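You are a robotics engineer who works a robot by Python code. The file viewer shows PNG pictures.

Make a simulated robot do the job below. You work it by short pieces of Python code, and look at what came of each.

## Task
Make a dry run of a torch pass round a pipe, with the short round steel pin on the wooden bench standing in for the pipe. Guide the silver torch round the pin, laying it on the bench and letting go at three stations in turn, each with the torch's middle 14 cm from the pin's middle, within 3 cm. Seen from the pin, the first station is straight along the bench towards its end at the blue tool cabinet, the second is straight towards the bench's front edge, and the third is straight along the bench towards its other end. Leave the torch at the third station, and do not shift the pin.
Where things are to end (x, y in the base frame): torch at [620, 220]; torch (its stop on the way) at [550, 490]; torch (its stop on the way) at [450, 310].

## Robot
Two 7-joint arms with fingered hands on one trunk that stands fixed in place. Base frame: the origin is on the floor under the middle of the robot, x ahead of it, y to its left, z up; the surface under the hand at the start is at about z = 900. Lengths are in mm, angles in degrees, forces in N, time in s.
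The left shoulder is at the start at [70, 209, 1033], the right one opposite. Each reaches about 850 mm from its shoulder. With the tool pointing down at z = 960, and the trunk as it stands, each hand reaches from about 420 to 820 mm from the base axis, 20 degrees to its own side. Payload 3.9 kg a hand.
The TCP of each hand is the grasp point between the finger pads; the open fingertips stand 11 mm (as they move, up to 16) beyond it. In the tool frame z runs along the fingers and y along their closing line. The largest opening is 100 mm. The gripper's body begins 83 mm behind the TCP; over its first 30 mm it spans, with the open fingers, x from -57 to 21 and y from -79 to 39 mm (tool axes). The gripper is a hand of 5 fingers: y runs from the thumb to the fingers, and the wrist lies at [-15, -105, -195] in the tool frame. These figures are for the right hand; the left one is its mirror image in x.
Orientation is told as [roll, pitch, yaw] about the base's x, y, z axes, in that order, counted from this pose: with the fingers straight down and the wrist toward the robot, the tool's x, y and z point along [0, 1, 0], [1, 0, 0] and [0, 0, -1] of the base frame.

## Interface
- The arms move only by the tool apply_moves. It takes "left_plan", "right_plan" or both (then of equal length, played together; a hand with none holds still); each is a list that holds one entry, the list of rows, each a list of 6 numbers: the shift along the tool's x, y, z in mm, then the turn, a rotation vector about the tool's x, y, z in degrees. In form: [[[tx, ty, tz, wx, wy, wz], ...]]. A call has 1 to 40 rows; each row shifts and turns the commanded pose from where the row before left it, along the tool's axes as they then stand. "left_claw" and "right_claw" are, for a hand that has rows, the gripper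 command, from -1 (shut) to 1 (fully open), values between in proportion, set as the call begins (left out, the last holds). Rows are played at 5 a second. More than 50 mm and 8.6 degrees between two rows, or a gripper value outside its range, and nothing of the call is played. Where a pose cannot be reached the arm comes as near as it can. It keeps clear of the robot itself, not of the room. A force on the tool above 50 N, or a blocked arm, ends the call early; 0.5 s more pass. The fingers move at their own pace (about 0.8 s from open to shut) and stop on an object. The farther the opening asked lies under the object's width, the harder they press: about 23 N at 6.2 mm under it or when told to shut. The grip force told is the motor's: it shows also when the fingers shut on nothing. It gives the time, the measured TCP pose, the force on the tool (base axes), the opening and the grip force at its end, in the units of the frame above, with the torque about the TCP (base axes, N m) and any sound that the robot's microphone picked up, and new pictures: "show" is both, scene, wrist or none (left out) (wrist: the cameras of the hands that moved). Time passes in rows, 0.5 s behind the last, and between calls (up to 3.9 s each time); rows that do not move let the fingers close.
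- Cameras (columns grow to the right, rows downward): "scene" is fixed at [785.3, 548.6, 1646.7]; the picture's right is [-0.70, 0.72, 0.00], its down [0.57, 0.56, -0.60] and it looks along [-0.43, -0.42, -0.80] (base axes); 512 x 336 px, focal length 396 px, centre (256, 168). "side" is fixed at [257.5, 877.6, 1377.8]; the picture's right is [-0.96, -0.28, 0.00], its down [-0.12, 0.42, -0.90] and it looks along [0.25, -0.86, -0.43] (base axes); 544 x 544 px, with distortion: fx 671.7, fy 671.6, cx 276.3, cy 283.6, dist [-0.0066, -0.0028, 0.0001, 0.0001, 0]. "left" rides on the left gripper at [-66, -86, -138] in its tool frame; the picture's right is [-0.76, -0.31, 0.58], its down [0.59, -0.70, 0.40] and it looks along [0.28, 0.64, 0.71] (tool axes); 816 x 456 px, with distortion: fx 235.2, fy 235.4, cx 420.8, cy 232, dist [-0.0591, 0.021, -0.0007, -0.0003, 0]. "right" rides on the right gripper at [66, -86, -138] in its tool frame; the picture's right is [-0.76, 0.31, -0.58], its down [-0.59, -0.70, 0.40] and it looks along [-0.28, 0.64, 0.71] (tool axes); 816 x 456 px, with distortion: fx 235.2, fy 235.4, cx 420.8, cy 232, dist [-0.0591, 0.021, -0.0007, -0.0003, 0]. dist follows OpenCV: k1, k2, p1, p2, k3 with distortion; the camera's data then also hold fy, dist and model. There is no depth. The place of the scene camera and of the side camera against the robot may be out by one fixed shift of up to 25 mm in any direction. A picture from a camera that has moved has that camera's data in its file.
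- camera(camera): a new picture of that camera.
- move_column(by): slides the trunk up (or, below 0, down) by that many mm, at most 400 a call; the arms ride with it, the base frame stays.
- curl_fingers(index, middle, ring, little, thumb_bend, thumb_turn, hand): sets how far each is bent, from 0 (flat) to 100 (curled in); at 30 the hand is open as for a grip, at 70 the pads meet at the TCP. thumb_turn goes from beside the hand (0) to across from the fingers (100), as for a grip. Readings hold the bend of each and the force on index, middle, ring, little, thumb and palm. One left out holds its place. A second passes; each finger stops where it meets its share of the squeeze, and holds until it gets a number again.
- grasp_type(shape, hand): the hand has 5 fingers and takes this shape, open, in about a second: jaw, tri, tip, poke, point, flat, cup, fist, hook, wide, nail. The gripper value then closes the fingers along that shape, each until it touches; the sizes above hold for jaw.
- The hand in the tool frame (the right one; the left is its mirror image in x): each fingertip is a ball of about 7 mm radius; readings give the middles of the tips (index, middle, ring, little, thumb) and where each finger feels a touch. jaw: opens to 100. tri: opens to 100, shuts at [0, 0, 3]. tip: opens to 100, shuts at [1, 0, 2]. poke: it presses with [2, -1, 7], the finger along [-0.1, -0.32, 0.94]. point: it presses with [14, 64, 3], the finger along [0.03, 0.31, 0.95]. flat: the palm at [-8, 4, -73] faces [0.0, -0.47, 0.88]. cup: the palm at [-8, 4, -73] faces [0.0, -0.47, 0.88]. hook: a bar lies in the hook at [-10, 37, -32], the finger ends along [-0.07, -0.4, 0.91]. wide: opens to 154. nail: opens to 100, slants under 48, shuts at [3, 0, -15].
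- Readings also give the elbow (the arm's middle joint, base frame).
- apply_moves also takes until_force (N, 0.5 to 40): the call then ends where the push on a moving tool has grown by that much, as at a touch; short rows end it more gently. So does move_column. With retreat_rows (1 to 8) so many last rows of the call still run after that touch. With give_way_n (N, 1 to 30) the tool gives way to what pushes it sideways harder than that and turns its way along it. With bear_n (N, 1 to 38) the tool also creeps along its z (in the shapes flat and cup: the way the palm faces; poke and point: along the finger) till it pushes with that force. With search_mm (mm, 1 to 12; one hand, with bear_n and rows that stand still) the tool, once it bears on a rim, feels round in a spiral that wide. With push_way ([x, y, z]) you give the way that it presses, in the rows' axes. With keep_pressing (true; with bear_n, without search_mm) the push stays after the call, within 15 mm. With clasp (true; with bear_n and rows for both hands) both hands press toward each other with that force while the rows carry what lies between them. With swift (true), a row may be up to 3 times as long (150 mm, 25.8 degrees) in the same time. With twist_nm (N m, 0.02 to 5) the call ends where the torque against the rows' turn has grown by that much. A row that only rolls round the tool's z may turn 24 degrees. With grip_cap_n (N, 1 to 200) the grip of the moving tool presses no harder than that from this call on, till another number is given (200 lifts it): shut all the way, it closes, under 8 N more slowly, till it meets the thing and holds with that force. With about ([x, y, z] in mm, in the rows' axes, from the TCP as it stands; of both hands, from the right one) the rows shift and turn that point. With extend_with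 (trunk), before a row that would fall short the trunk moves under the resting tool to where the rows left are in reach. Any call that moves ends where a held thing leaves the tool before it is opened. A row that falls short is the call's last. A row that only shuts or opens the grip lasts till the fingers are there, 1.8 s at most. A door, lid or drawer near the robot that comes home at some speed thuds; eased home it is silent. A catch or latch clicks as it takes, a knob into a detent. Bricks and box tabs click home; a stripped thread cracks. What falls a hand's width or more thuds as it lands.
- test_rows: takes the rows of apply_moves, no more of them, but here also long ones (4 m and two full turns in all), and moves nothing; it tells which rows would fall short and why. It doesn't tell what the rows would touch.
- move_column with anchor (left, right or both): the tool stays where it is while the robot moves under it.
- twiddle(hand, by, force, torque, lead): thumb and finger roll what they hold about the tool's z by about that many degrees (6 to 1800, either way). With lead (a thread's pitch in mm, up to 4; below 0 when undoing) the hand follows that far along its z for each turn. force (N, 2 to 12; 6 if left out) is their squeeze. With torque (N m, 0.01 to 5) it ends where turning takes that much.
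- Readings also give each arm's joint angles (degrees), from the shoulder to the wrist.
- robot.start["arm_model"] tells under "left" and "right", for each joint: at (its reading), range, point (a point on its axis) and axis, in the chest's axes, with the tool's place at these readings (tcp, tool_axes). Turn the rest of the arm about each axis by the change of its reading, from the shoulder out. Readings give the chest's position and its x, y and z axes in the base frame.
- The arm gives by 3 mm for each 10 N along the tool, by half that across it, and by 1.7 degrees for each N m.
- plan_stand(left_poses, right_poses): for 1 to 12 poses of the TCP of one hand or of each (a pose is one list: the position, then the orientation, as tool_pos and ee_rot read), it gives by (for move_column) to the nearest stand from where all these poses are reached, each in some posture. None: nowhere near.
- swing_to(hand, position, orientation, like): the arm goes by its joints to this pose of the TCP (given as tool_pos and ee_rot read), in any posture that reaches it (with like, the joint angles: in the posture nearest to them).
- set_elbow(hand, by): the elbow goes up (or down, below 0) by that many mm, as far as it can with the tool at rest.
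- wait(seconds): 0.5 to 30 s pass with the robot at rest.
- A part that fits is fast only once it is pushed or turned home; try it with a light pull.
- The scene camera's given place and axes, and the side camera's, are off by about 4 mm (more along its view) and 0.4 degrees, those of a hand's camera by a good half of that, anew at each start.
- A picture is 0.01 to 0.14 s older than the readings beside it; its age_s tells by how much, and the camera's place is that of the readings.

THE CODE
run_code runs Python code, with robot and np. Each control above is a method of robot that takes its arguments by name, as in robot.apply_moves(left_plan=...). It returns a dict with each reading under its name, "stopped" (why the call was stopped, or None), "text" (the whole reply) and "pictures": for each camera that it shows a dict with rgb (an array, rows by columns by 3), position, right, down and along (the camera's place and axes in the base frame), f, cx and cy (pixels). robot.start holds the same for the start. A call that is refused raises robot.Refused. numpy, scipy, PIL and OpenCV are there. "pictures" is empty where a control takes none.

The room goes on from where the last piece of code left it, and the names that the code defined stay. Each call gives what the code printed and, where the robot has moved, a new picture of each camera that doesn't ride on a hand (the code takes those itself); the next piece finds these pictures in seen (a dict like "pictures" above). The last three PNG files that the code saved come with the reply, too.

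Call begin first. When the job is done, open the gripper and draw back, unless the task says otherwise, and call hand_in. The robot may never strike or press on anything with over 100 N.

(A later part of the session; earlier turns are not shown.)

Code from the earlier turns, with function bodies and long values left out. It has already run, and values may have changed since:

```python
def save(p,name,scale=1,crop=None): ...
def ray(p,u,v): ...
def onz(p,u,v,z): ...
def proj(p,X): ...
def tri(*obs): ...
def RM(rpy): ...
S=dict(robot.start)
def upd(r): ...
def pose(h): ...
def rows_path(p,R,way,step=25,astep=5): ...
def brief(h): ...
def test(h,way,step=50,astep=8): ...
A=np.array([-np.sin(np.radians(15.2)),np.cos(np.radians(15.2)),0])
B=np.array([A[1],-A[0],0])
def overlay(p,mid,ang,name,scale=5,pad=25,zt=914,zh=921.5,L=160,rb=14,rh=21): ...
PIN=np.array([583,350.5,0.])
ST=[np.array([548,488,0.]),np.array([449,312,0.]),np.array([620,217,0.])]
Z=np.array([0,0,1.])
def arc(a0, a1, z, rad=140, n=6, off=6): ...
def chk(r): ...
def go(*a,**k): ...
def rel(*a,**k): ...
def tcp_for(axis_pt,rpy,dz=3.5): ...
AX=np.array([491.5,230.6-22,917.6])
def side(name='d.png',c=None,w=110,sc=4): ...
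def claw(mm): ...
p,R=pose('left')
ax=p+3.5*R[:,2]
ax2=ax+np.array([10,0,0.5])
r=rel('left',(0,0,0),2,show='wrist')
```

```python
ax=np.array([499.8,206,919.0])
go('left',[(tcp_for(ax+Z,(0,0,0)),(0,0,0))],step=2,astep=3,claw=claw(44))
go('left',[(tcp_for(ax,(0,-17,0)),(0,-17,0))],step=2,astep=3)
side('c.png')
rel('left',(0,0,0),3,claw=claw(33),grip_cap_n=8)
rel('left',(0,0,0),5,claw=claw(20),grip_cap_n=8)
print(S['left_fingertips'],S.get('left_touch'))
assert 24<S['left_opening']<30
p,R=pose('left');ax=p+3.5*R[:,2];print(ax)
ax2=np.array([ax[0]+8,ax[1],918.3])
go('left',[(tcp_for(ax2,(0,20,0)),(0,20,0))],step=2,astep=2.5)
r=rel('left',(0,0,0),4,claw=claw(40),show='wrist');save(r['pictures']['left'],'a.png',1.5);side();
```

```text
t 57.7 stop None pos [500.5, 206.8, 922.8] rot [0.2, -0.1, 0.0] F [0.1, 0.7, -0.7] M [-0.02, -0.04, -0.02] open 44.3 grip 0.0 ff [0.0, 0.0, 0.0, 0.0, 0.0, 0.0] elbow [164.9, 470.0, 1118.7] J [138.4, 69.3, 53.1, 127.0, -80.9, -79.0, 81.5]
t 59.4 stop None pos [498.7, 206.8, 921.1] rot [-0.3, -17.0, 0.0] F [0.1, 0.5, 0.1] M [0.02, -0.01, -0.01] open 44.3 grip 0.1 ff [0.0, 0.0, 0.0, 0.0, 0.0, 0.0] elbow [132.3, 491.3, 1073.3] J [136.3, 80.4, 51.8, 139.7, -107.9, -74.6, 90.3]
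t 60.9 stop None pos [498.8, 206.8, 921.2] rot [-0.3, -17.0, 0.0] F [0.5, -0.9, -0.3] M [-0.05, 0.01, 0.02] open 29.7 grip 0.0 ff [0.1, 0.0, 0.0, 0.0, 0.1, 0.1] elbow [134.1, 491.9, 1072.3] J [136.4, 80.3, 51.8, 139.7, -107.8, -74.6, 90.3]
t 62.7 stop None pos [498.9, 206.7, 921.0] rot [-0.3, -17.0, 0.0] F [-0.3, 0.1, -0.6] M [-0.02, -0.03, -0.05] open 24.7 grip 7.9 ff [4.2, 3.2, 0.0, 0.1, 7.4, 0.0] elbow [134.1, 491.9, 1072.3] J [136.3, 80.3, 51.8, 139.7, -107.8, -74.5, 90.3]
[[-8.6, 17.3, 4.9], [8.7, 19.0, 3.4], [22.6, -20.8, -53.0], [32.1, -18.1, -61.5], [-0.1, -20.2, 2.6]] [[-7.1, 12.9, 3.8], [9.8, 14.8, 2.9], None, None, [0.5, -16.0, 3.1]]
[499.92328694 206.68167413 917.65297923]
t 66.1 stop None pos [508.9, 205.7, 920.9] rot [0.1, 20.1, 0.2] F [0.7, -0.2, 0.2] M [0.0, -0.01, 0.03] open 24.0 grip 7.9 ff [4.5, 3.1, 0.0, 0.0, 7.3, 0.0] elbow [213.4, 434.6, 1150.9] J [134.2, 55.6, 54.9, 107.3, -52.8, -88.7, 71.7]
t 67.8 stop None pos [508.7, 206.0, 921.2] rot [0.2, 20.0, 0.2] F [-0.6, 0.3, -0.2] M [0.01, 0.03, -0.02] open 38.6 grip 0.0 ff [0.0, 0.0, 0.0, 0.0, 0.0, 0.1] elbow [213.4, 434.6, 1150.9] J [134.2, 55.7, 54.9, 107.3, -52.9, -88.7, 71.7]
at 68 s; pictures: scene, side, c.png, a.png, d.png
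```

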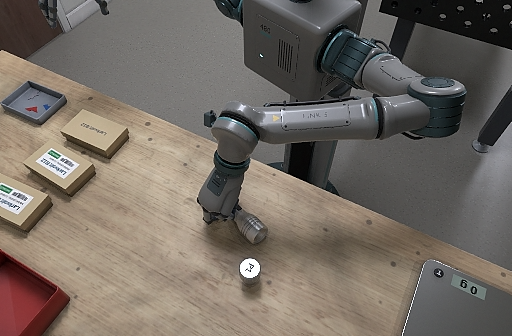

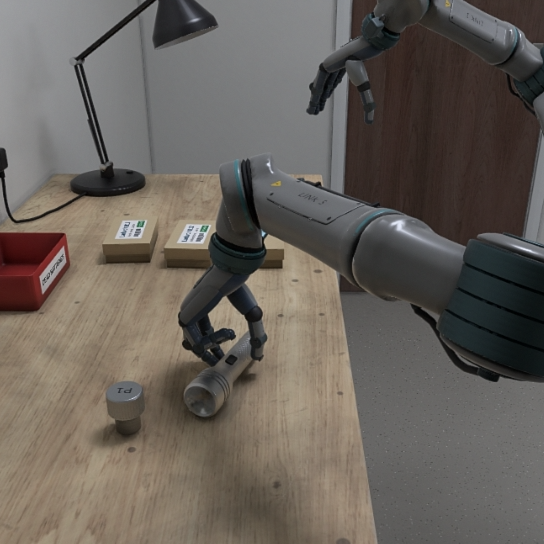

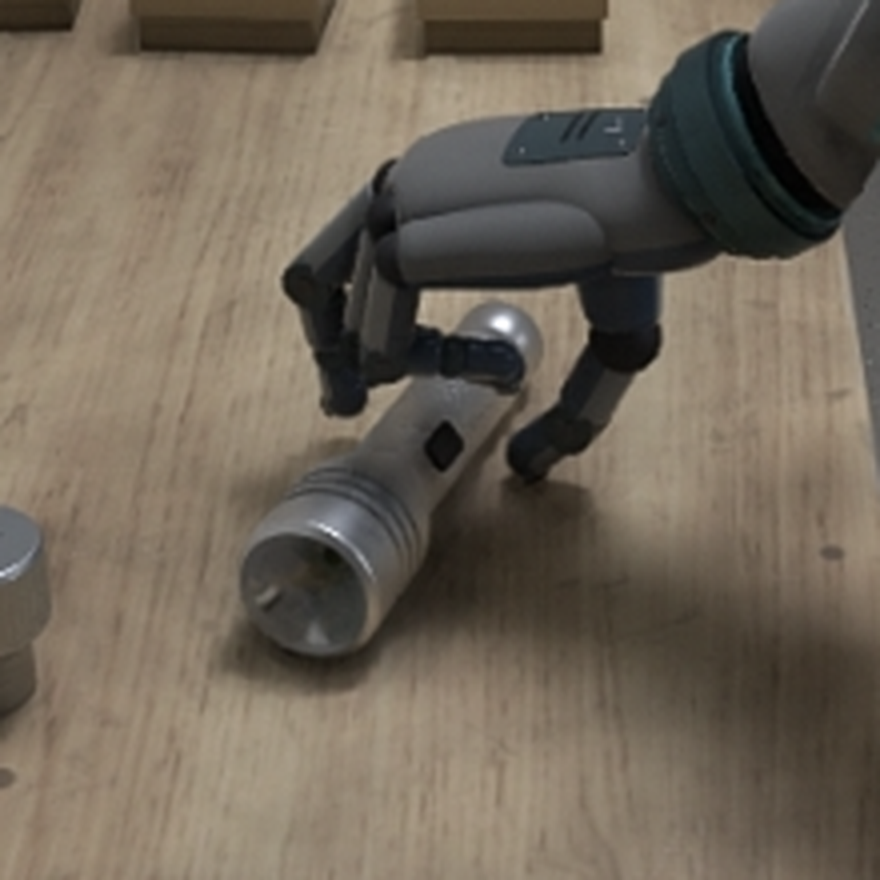

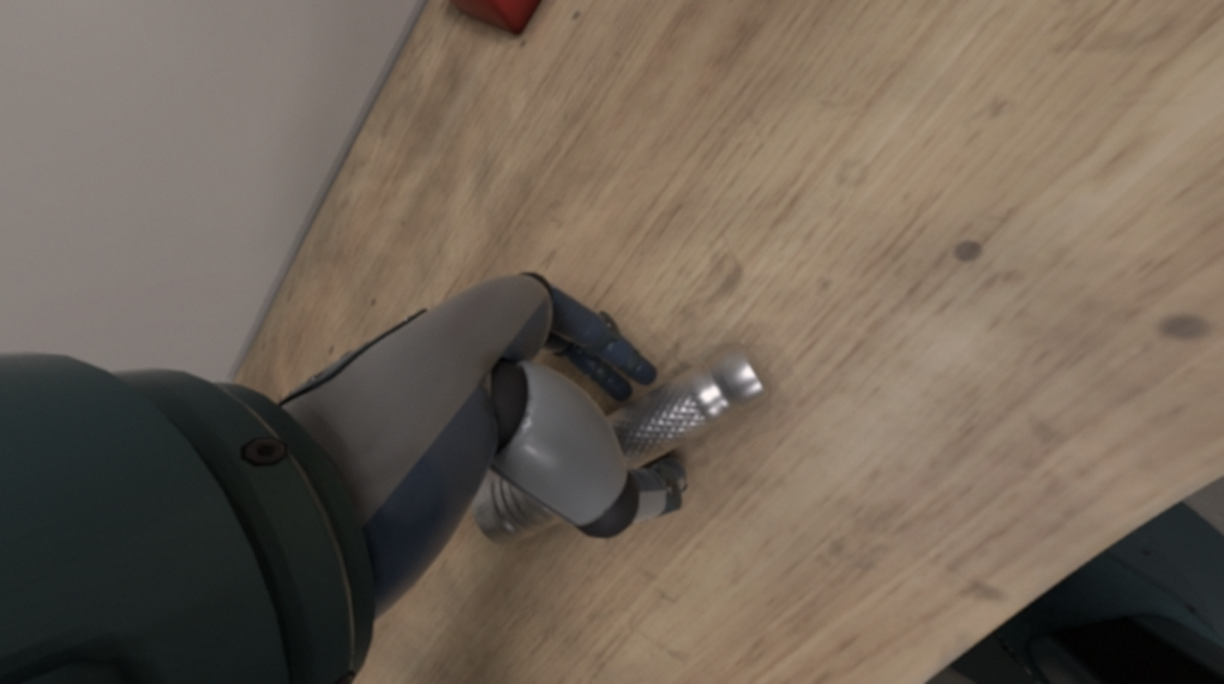

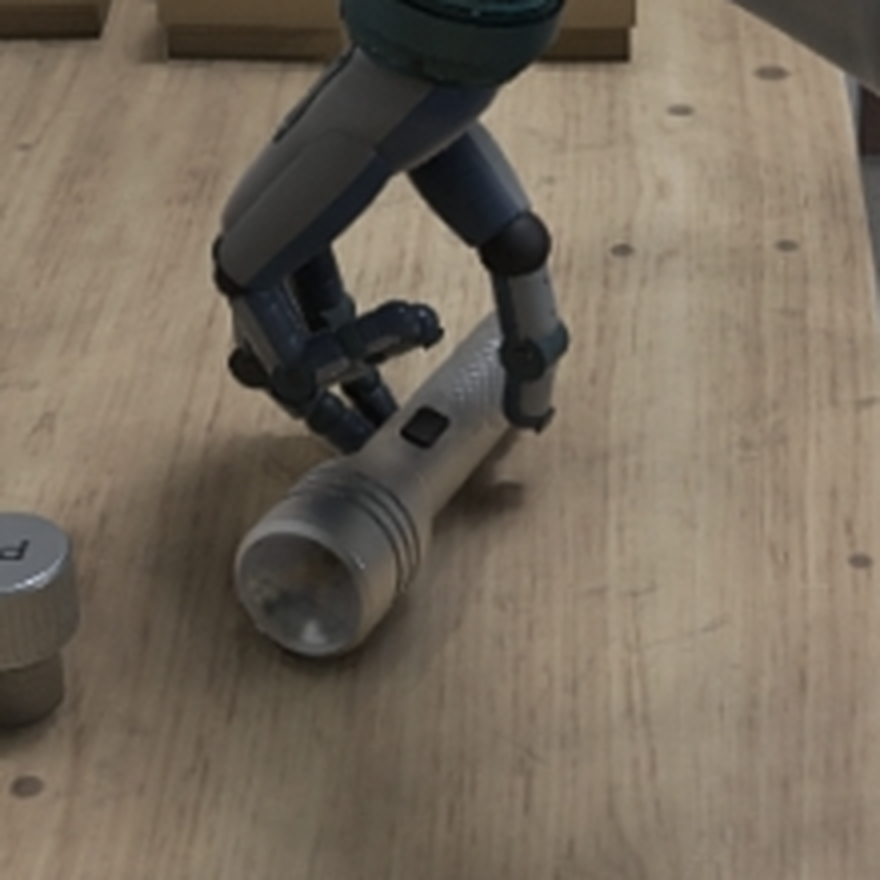

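```python
ax=np.array([507.7,206,919.5])
go('left',[(tcp_for(ax,(0,0,0)),(0,0,0))],step=2,astep=3,claw=claw(46))
rel('left',(0,0,50),5,claw=claw(60))
r=go('left',[((520,300,1020),(0,0,0))],step=18,show='wrist');pb=r['pictures']['left']
m=np.array([509,230.5,0]);ang=-3.5
overlay(pb,m,ang,'b.png');save(pb,'a.png',1.5)
```

```text
t 69.7 stop None pos [505.4, 205.5, 924.0] rot [0.2, 0.0, -0.2] F [0.7, -0.2, 0.3] M [-0.01, -0.02, 0.01] open 44.5 grip 0.0 ff [0.0, 0.0, 0.0, 0.0, 0.0, 0.0] elbow [166.8, 467.0, 1121.4] J [138.9, 67.8, 53.0, 125.5, -79.7, -78.4, 80.6]
t 71.0 stop None pos [506.4, 206.6, 972.7] rot [0.2, 0.1, -0.2] F [0.1, -0.3, -0.2] M [0.03, 0.01, 0.0] open 59.1 grip 0.0 ff [0.1, 0.1, 0.1, 0.1, 0.0, 0.0] elbow [166.7, 462.8, 1131.6] J [141.7, 66.8, 57.6, 122.2, -70.9, -84.2, 78.7]
t 72.7 stop None pos [520.5, 299.3, 1020.3] rot [0.2, 0.1, -0.2] F [0.2, 0.5, -1.2] M [-0.04, -0.01, 0.01] open 59.1 grip 0.0 ff [0.0, 0.0, 0.1, 0.0, 0.1, 0.0] elbow [139.7, 478.9, 1113.8] J [146.5, 74.4, 57.8, 111.2, -63.2, -90.2, 61.8]
at 73 s; pictures: scene, side, b.png, a.png
```

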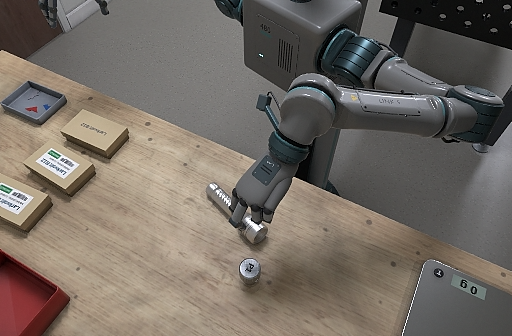

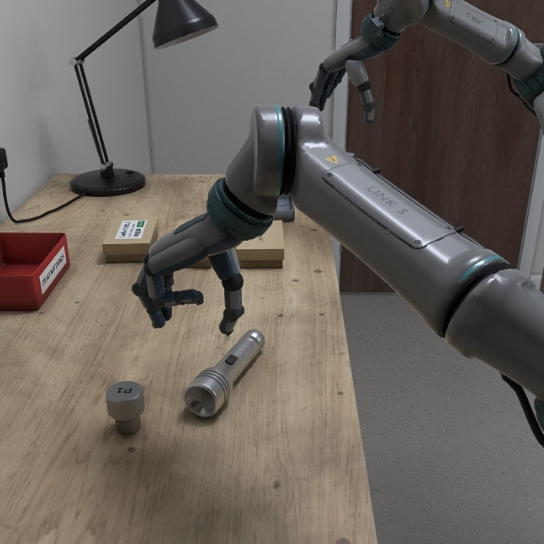

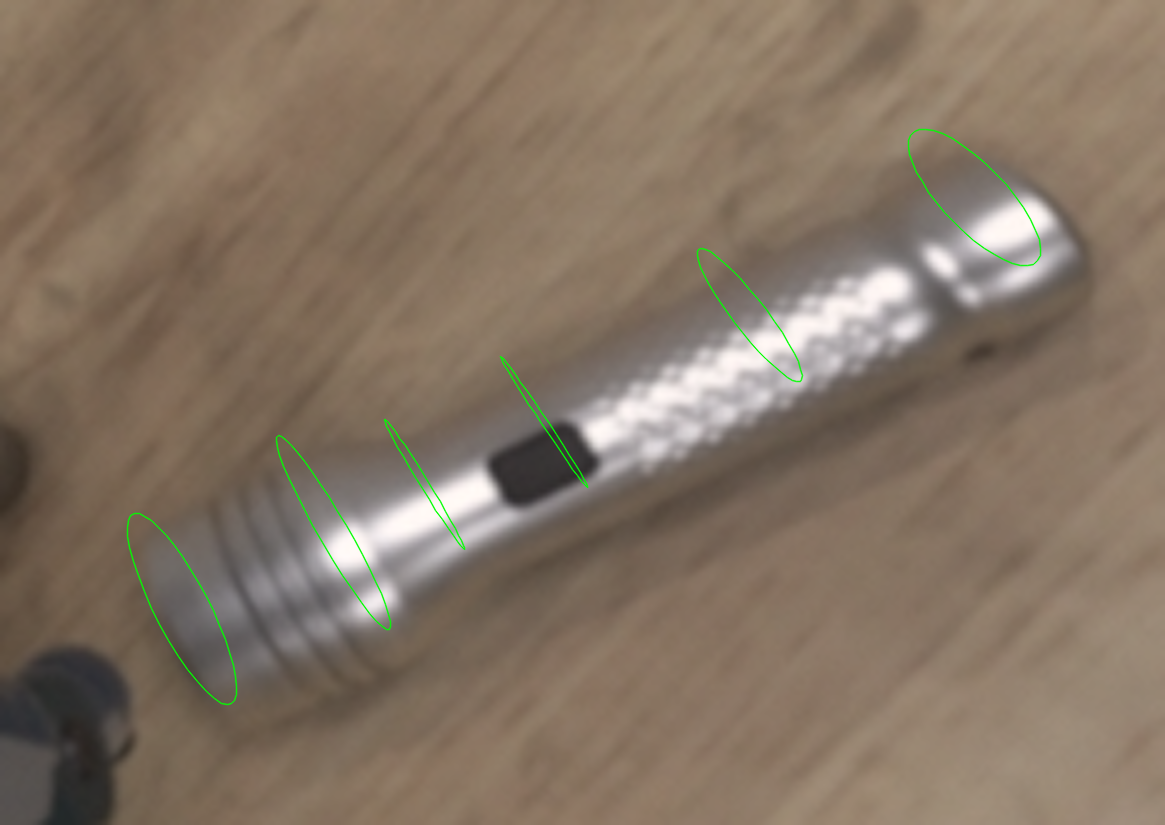

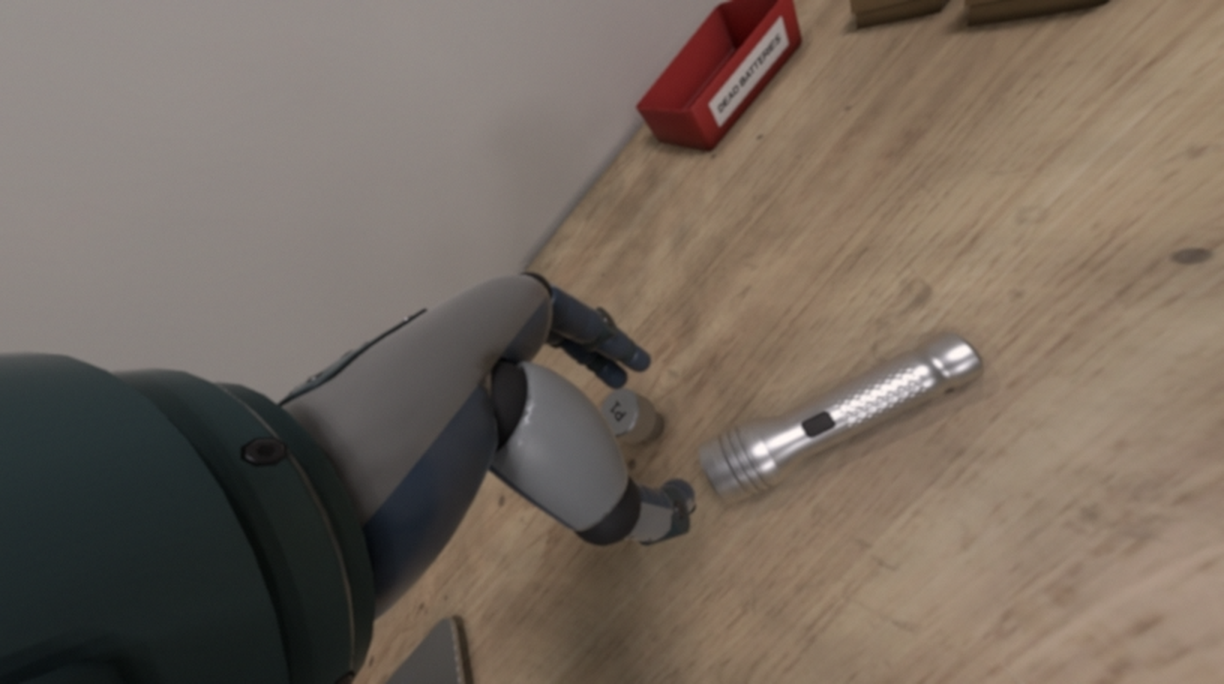

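```python
m=np.array([504.7,229.3,0]);ang=-5.3
overlay(pb,m,ang,'b.png')
def dirv(a): return np.array([-np.sin(np.radians(a)),np.cos(np.radians(a)),0])
g=m+np.array([2,0,0])+12.5*dirv(ang);print(g)
go('left',[((g[0],g[1],965),(0,0,ang))],step=14,claw=claw(50))
r=go('left',[((g[0],g[1],920.5),(0,0,ang))],step=4,until_force=2.5,show='wrist');save(r['pictures']['left'],'a.png',1.5);side();
```

```text
[507.85463234 241.74655873   0.        ]
t 74.2 stop None pos [508.5, 239.6, 965.2] rot [-0.3, -0.4, -4.9] F [-0.8, -0.6, 0.0] M [0.0, 0.01, 0.01] open 51.4 grip 0.1 ff [0.0, 0.0, 0.1, 0.1, 0.1, 0.1] elbow [147.1, 480.9, 1107.9] J [142.9, 73.9, 55.0, 121.3, -71.4, -80.9, 65.8]
t 77.1 stop None pos [507.8, 243.8, 921.0] rot [-0.1, -0.1, -5.4] F [0.5, -0.5, -0.1] M [-0.01, 0.02, 0.0] open 51.4 grip 0.1 ff [0.1, 0.0, 0.0, 0.1, 0.1, 0.0] elbow [145.3, 482.2, 1095.1] J [139.6, 76.0, 51.6, 123.7, -78.9, -75.7, 65.3]
at 77 s; pictures: scene, side, b.png, a.png, d.png
```

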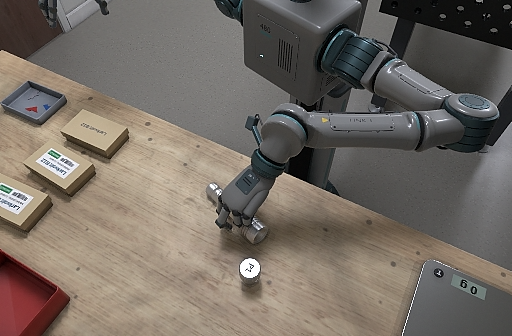

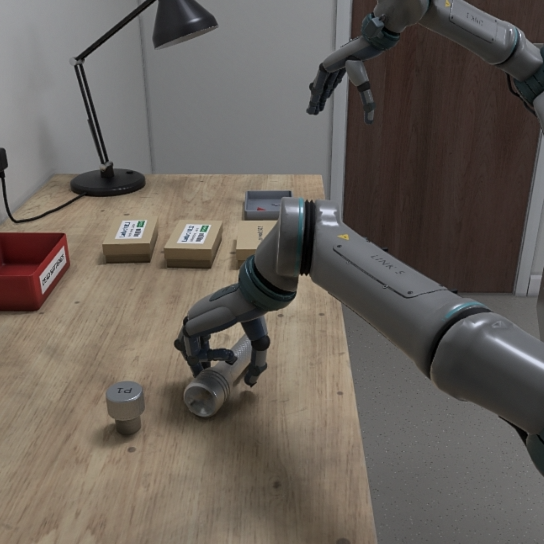

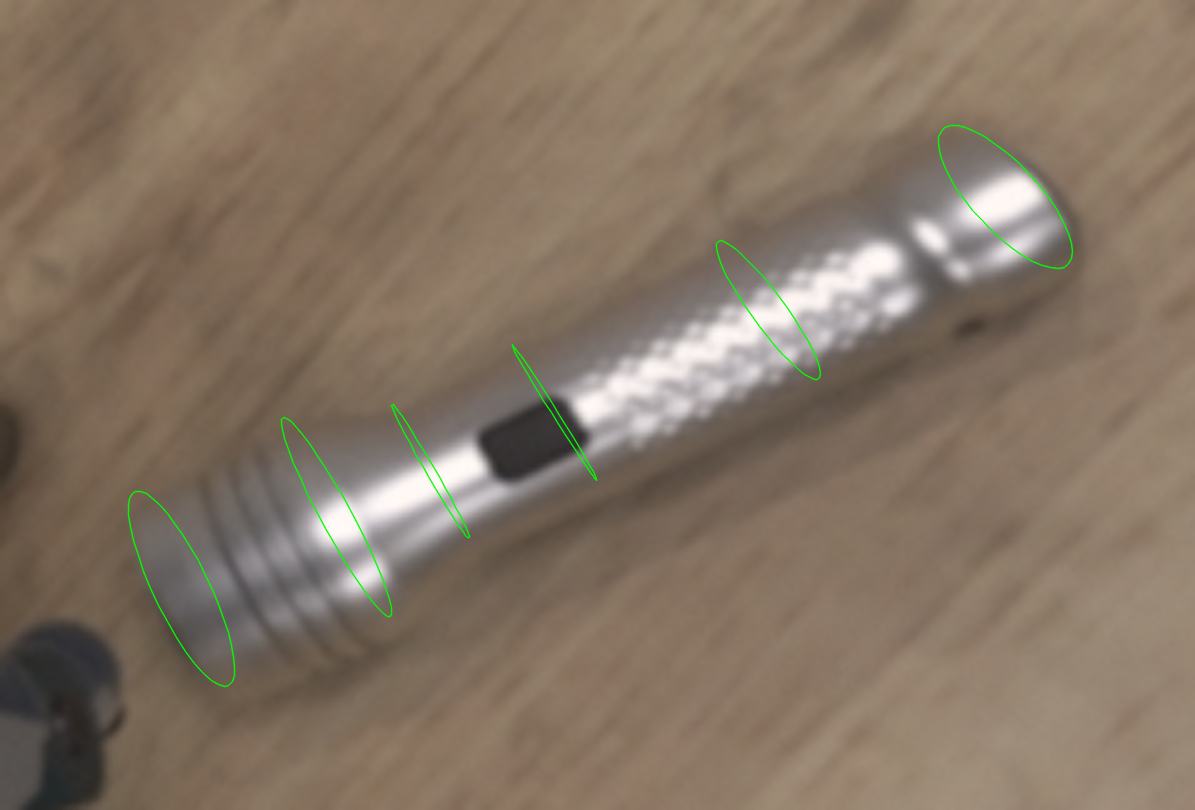

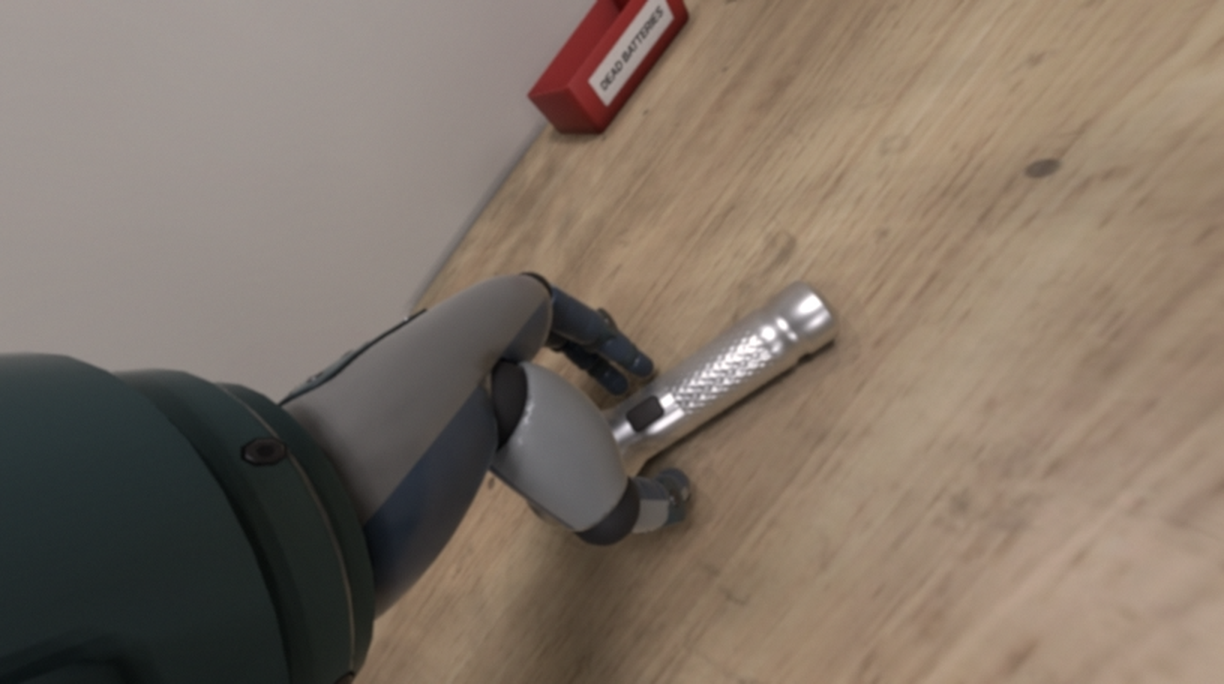

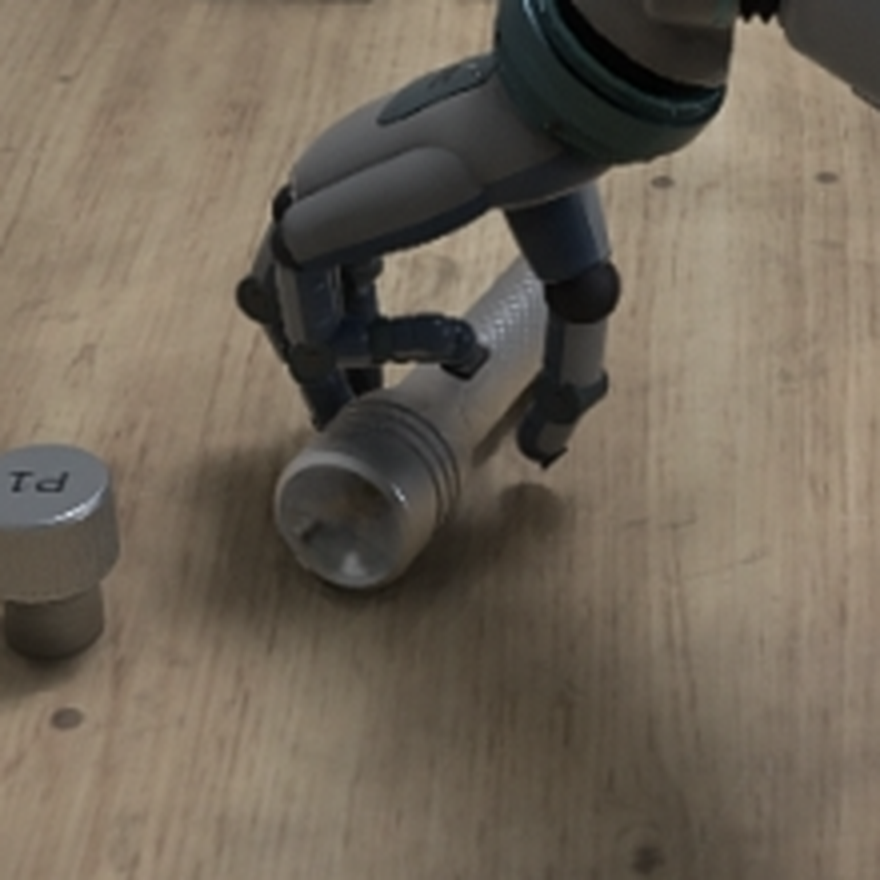

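```python
rel('left',(0,-2,-1),2,extra=1,claw=claw(34),grip_cap_n=12)
r=rel('left',(0,0,0),6,claw=claw(18),grip_cap_n=12,show='wrist');h0=r['pictures']['left']
print(S['left_fingertips'],S.get('left_touch'))
assert 22<S['left_opening']<30
r=rel('left',(0,0,15),6,extra=5,show='wrist');h1=r['pictures']['left']
print(S['left_fingertips'],S.get('left_touch'),S.get('left_mean force'))
def cmp(*ps,name='a.png'): save({'rgb':np.hstack([p['rgb'][170:380,320:580] for p in ps])},name,2.5)
Ms=[upd(robot.wait(seconds=0.5))['left_moment'] for i in range(6)];print(np.mean(Ms,0))
cmp(h0,h1,robot.camera(camera='left')['pictures']['left']);side();
```

```text
t 78.2 stop None pos [506.9, 242.2, 919.8] rot [-0.2, -0.1, -5.4] F [-0.4, -0.3, 0.2] M [0.0, -0.01, -0.01] open 33.3 grip 0.1 ff [0.4, 0.1, 0.0, 0.0, 0.3, 0.0] elbow [146.3, 484.2, 1090.5] J [137.3, 76.0, 53.8, 123.8, -79.2, -76.2, 65.8]
t 80.1 stop None pos [508.5, 241.8, 919.8] rot [-0.2, -0.1, -5.4] F [0.3, -0.1, 0.2] M [0.0, 0.02, -0.01] open 22.6 grip 12.1 ff [6.5, 4.8, 0.0, 0.0, 11.4, 0.0] elbow [146.3, 484.2, 1090.5] J [137.3, 76.1, 53.8, 123.8, -79.3, -76.1, 65.8]
[[-9.2, 17.6, 4.1], [8.4, 18.0, 3.8], [23.2, -19.9, -53.8], [32.5, -18.5, -61.3], [-0.7, -19.9, 2.3]] [[-9.5, 14.5, 0.2], [8.4, 12.6, 1.9], None, None, [0.3, -14.3, 1.2]]
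t 82.4 stop None pos [506.7, 243.0, 934.9] rot [-0.2, -0.1, -5.4] F [-0.2, -0.1, -2.5] M [0.02, -0.02, 0.02] open 22.4 grip 11.7 ff [6.8, 4.7, 0.1, 0.0, 11.4, 0.0] elbow [144.7, 481.9, 1094.0] J [139.1, 76.0, 54.6, 123.3, -76.3, -78.3, 65.4]
[[-9.2, 17.6, 4.1], [8.4, 18.0, 3.8], [23.3, -19.3, -55.3], [32.4, -17.0, -62.4], [-0.7, -19.9, 2.3]] [[-9.4, 14.0, -0.2], [9.1, 13.5, 2.9], None, None, [-0.2, -15.9, 1.1]] [-0.01, -0.13, -1.98]
[-0.005      -0.00166667  0.005     ]
at 85 s; pictures: scene, side, a.png, d.png
```

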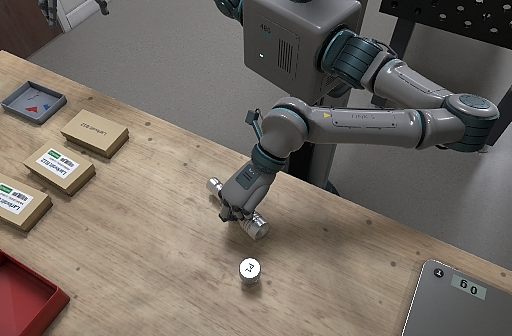

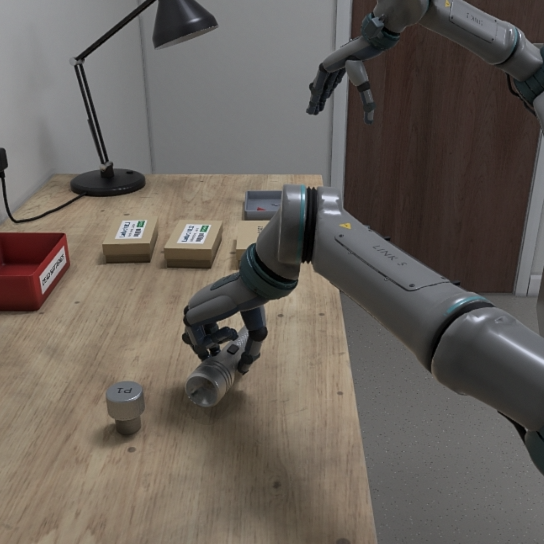

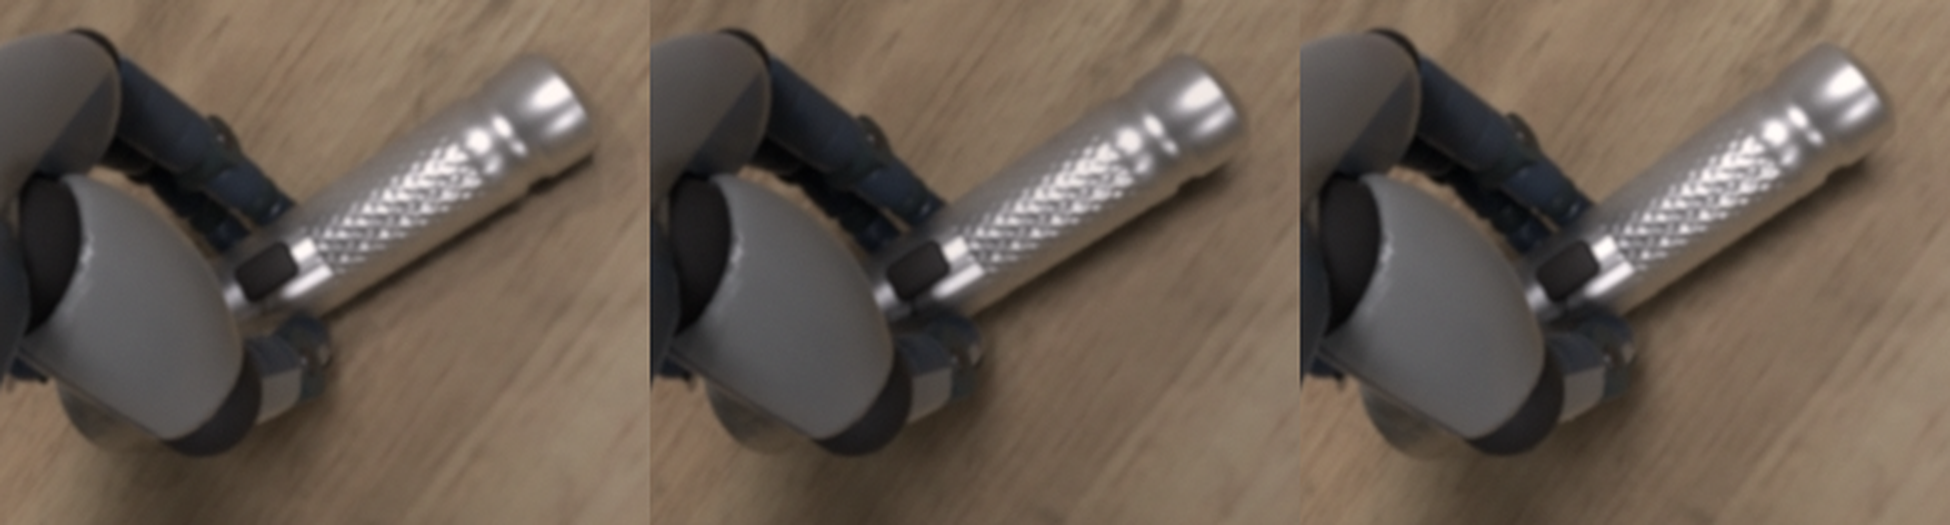

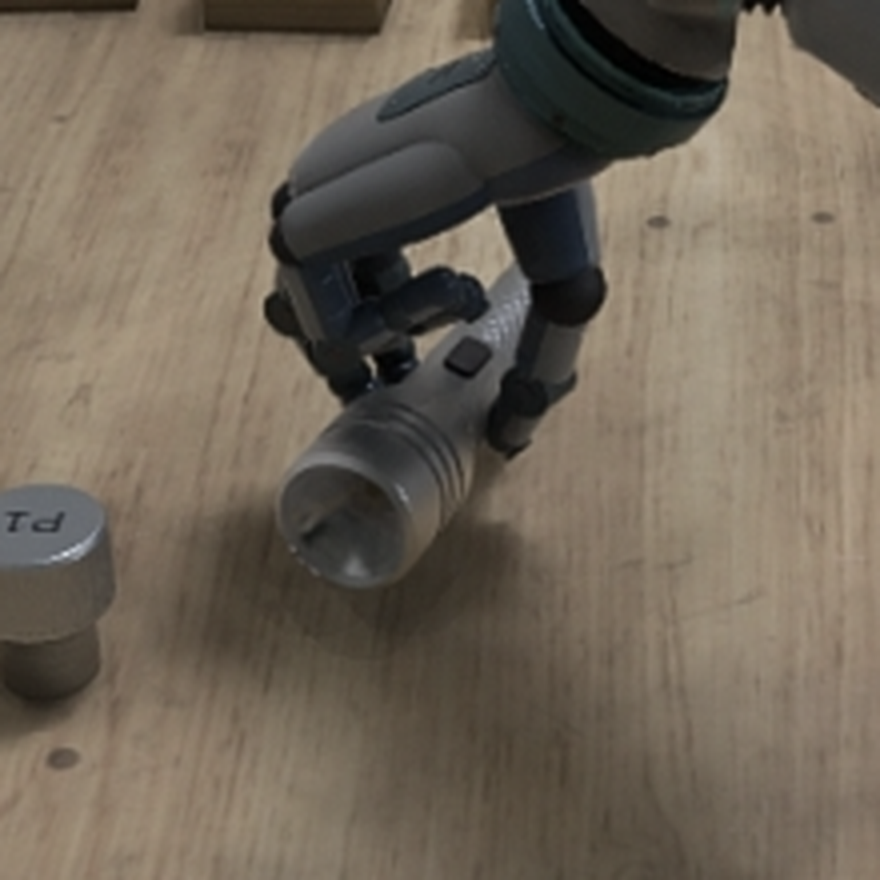

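```python
ps_=[robot.camera(camera='left')['pictures']['left']]
for j in range(2):
    for i in range(4):
        upd(robot.wait(seconds=1));print(S['left_opening'],S['left_finger forces'],S['left_fingertips'][:2],S['left_fingertips'][4],S['left_touch'])
    ps_.append(robot.camera(camera='left')['pictures']['left'])
cmp(*ps_)
```

```text
21.1 [6.5, 4.7, 0.0, 0.0, 11.2, 0.1] [[-9.2, 17.6, 4.1], [8.2, 18.1, 3.9]] [0.3, -19.6, 3.1] [[-9.1, 13.3, -0.7], [8.1, 13.4, 2.2], None, None, [-1.0, -15.1, 0.7]]
22.6 [6.3, 4.2, 0.0, 0.1, 10.3, 0.0] [[-9.2, 17.6, 4.1], [8.2, 18.1, 3.9]] [-1.7, -19.5, 3.1] [[-8.9, 14.2, -0.6], [8.7, 13.1, 2.0], None, None, [-0.7, -15.0, 1.2]]
21.5 [6.7, 4.5, 0.1, 0.0, 11.0, 0.0] [[-7.2, 17.5, 4.0], [8.5, 17.5, 4.0]] [0.4, -21.6, 2.8] [[-7.8, 14.1, 1.0], [8.9, 13.2, 3.1], None, None, [-0.3, -16.2, 1.6]]
21.6 [7.3, 4.6, 0.1, 0.0, 11.8, 0.1] [[-7.2, 17.5, 4.0], [8.5, 17.5, 4.0]] [0.0, -19.1, 3.5] [[-7.8, 14.3, 0.5], [9.5, 12.4, 1.9], None, None, [0.4, -14.9, 0.8]]
21.6 [7.3, 4.6, 0.1, 0.0, 11.7, 0.1] [[-7.2, 17.5, 4.0], [8.5, 17.5, 4.0]] [0.0, -19.1, 3.5] [[-7.9, 14.0, 0.8], [8.6, 12.8, 2.3], None, None, [-0.5, -15.2, 1.4]]
21.6 [7.4, 4.6, 0.0, 0.1, 11.8, 0.0] [[-7.2, 17.5, 4.0], [8.5, 17.5, 4.0]] [0.0, -19.1, 3.5] [[-7.7, 14.9, 1.4], [9.0, 12.9, 1.7], None, None, [0.5, -15.2, 0.4]]
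21.6 [7.2, 4.6, 0.1, 0.0, 11.8, 0.0] [[-7.2, 17.5, 4.0], [8.5, 17.5, 4.0]] [0.0, -19.1, 3.5] [[-7.5, 14.7, 1.4], [9.1, 13.1, 1.6], None, None, [0.7, -15.4, 1.7]]
21.6 [7.3, 4.8, 0.1, 0.1, 11.8, 0.1] [[-7.2, 17.5, 4.0], [8.5, 17.5, 4.0]] [0.0, -19.1, 3.5] [[-8.5, 14.6, 1.2], [8.6, 12.8, 1.4], None, None, [0.1, -14.9, 0.7]]
at 93 s; pictures: scene, side, a.png
```

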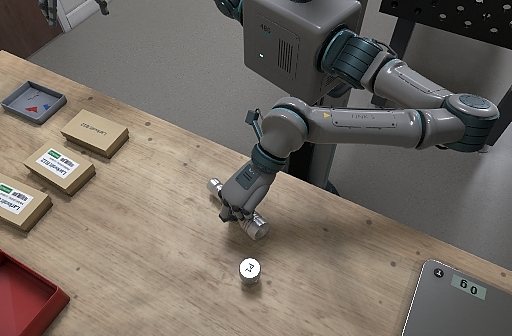

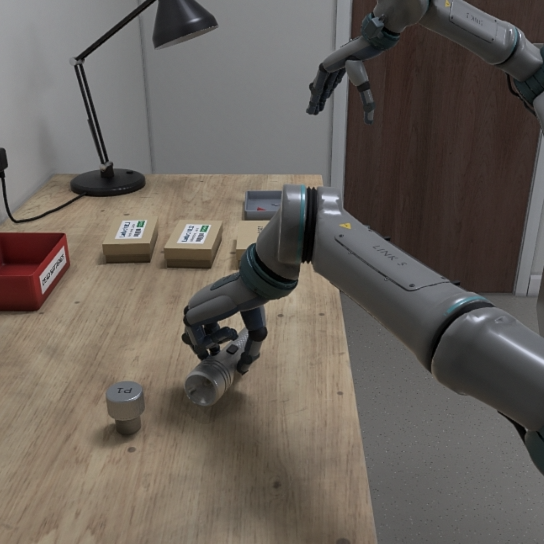

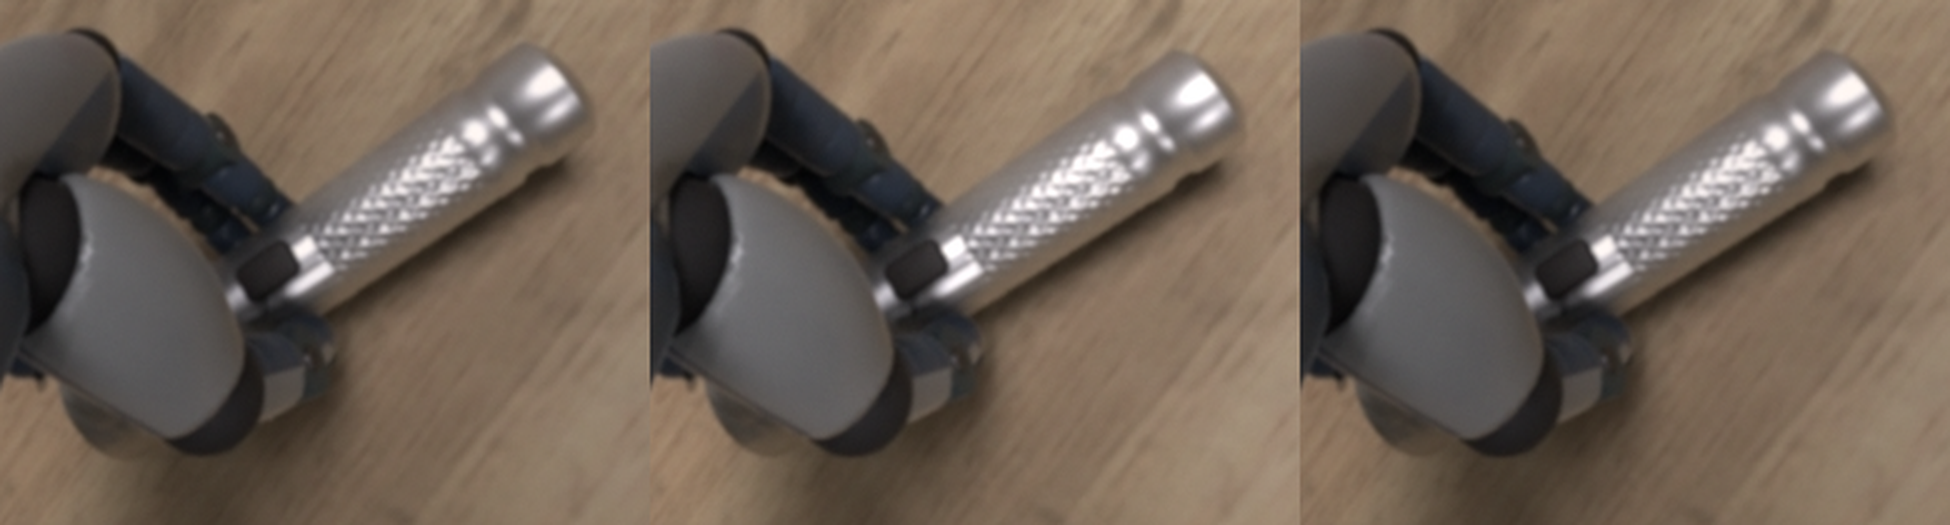

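```python
OFF=12.5
def tcp_at(deg,z,yaw=15.2,rad=140):
    t=np.radians(deg);return PIN+rad*(np.cos(t)*A-np.sin(t)*B)+OFF*dirv(yaw)+z*Z
def carry(d0,d1,z=936,y1=15.2,end=None,n=None,**kw):
    p,R=pose('left');y0=S['left_ee_rot'][2]
    L=abs(np.radians(d1-d0))*140;n=n or min(40,int(L/5.5)+6)
    v=np.minimum(1,np.minimum(np.arange(1,n+1),np.arange(n,0,-1))/5);u=np.cumsum(v)/v.sum()
    e0=p-tcp_at(d0,z,y0);e1=np.zeros(3) if end is None else np.array(end)-tcp_at(d1,z,y1)
    way=[(tcp_at(d0+(d1-d0)*s,z,y0+(y1-y0)*s)+(1-s)*e0+s*e1,(0,0,y0+(y1-y0)*s)) for s in u]
    r=go('left',way,step=50,astep=8,**kw)
    print(S.get('left_touch'))
    assert S['left_opening']>18 and S['left_finger forces'][4]>6
    return r
r=carry(132,70,show='wrist');cmp(h1,r['pictures']['left']);side();
```

```text
t 100.4 stop None pos [440.1, 373.7, 934.8] rot [0.0, 0.3, 14.9] F [-0.2, -0.1, -2.5] M [0.0, 0.04, 0.01] open 21.6 grip 11.9 ff [7.1, 4.6, 0.0, 0.0, 11.4, 0.0] elbow [58.8, 493.1, 991.8] J [144.6, 103.4, 58.4, 130.0, -76.5, -105.3, 74.6]
[[-7.9, 14.4, 0.8], [8.8, 13.5, 2.5], None, None, [0.1, -15.8, 1.2]]
at 100 s; pictures: scene, side, a.png, d.png
```

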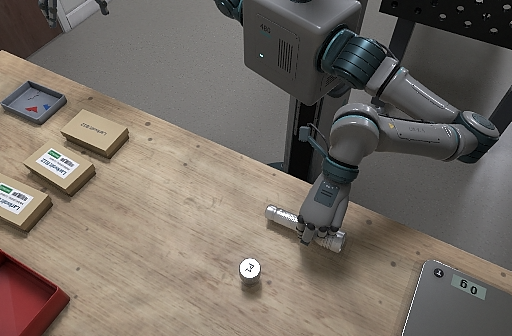

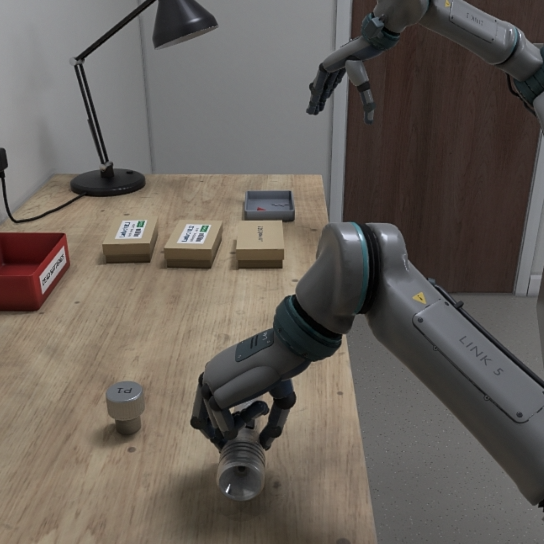

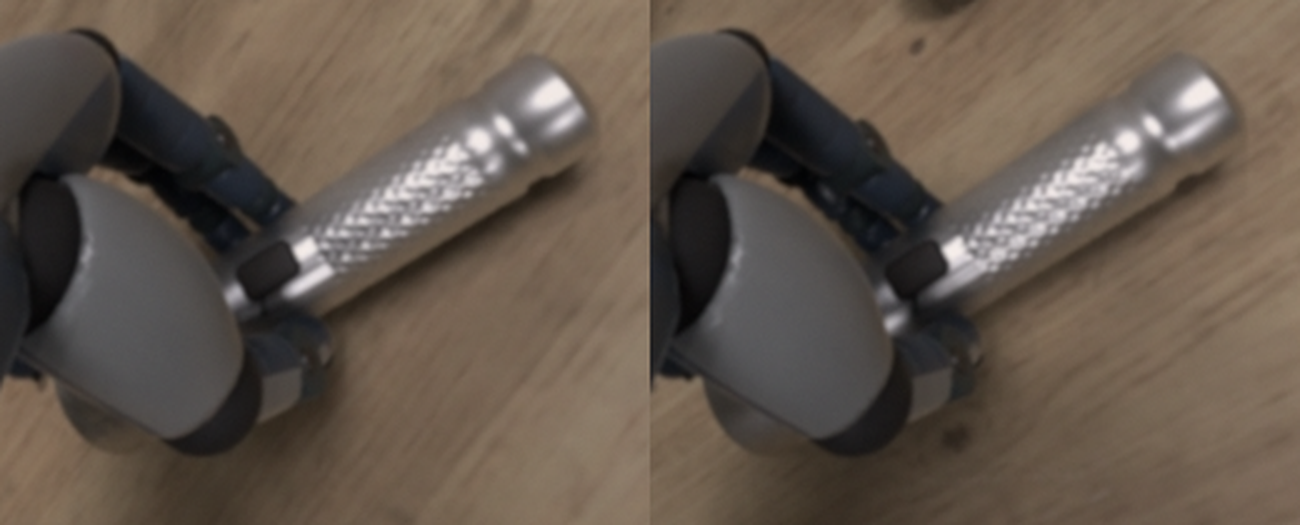

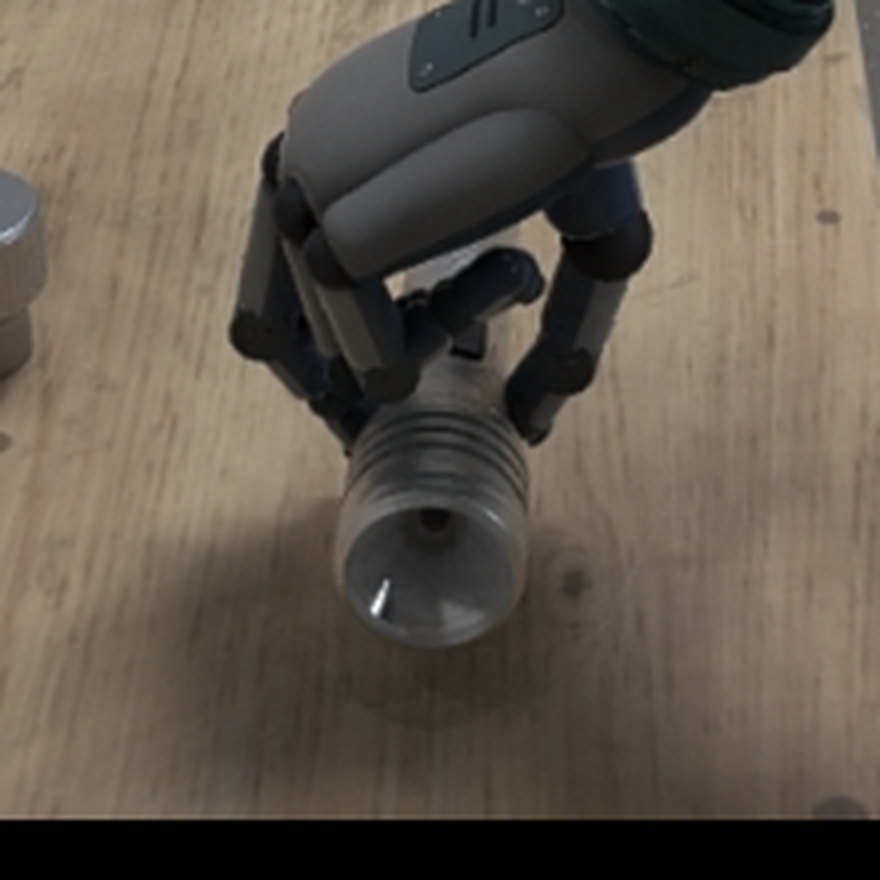

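```python
for u,v in [(424,263),(403,333)]:
    q=onz(seen['scene'],u,v,920)-PIN;print('scale edge',q@A,q@B)
assert q@A>250
r=carry(70,0,end=ST[0]+OFF*A+936*Z,show='wrist');cmp(h1,r['pictures']['left'])
```

```text
scale edge 271.9315411009095 -184.19032254861688
scale edge 273.8591393196511 -37.38343866600509
t 108.2 stop None pos [544.6, 500.8, 937.8] rot [0.3, -0.1, 15.4] F [0.9, -0.9, -2.7] M [0.0, -0.03, -0.02] open 21.6 grip 12.0 ff [6.8, 4.5, 0.0, 0.1, 11.2, 0.0] elbow [110.8, 496.4, 1053.7] J [142.3, 86.4, 50.6, 93.7, -77.5, -80.9, 46.3]
[[-8.2, 13.5, 0.4], [9.5, 13.8, 1.8], None, None, [0.0, -14.7, 1.3]]
at 108 s; pictures: scene, side, a.png
```

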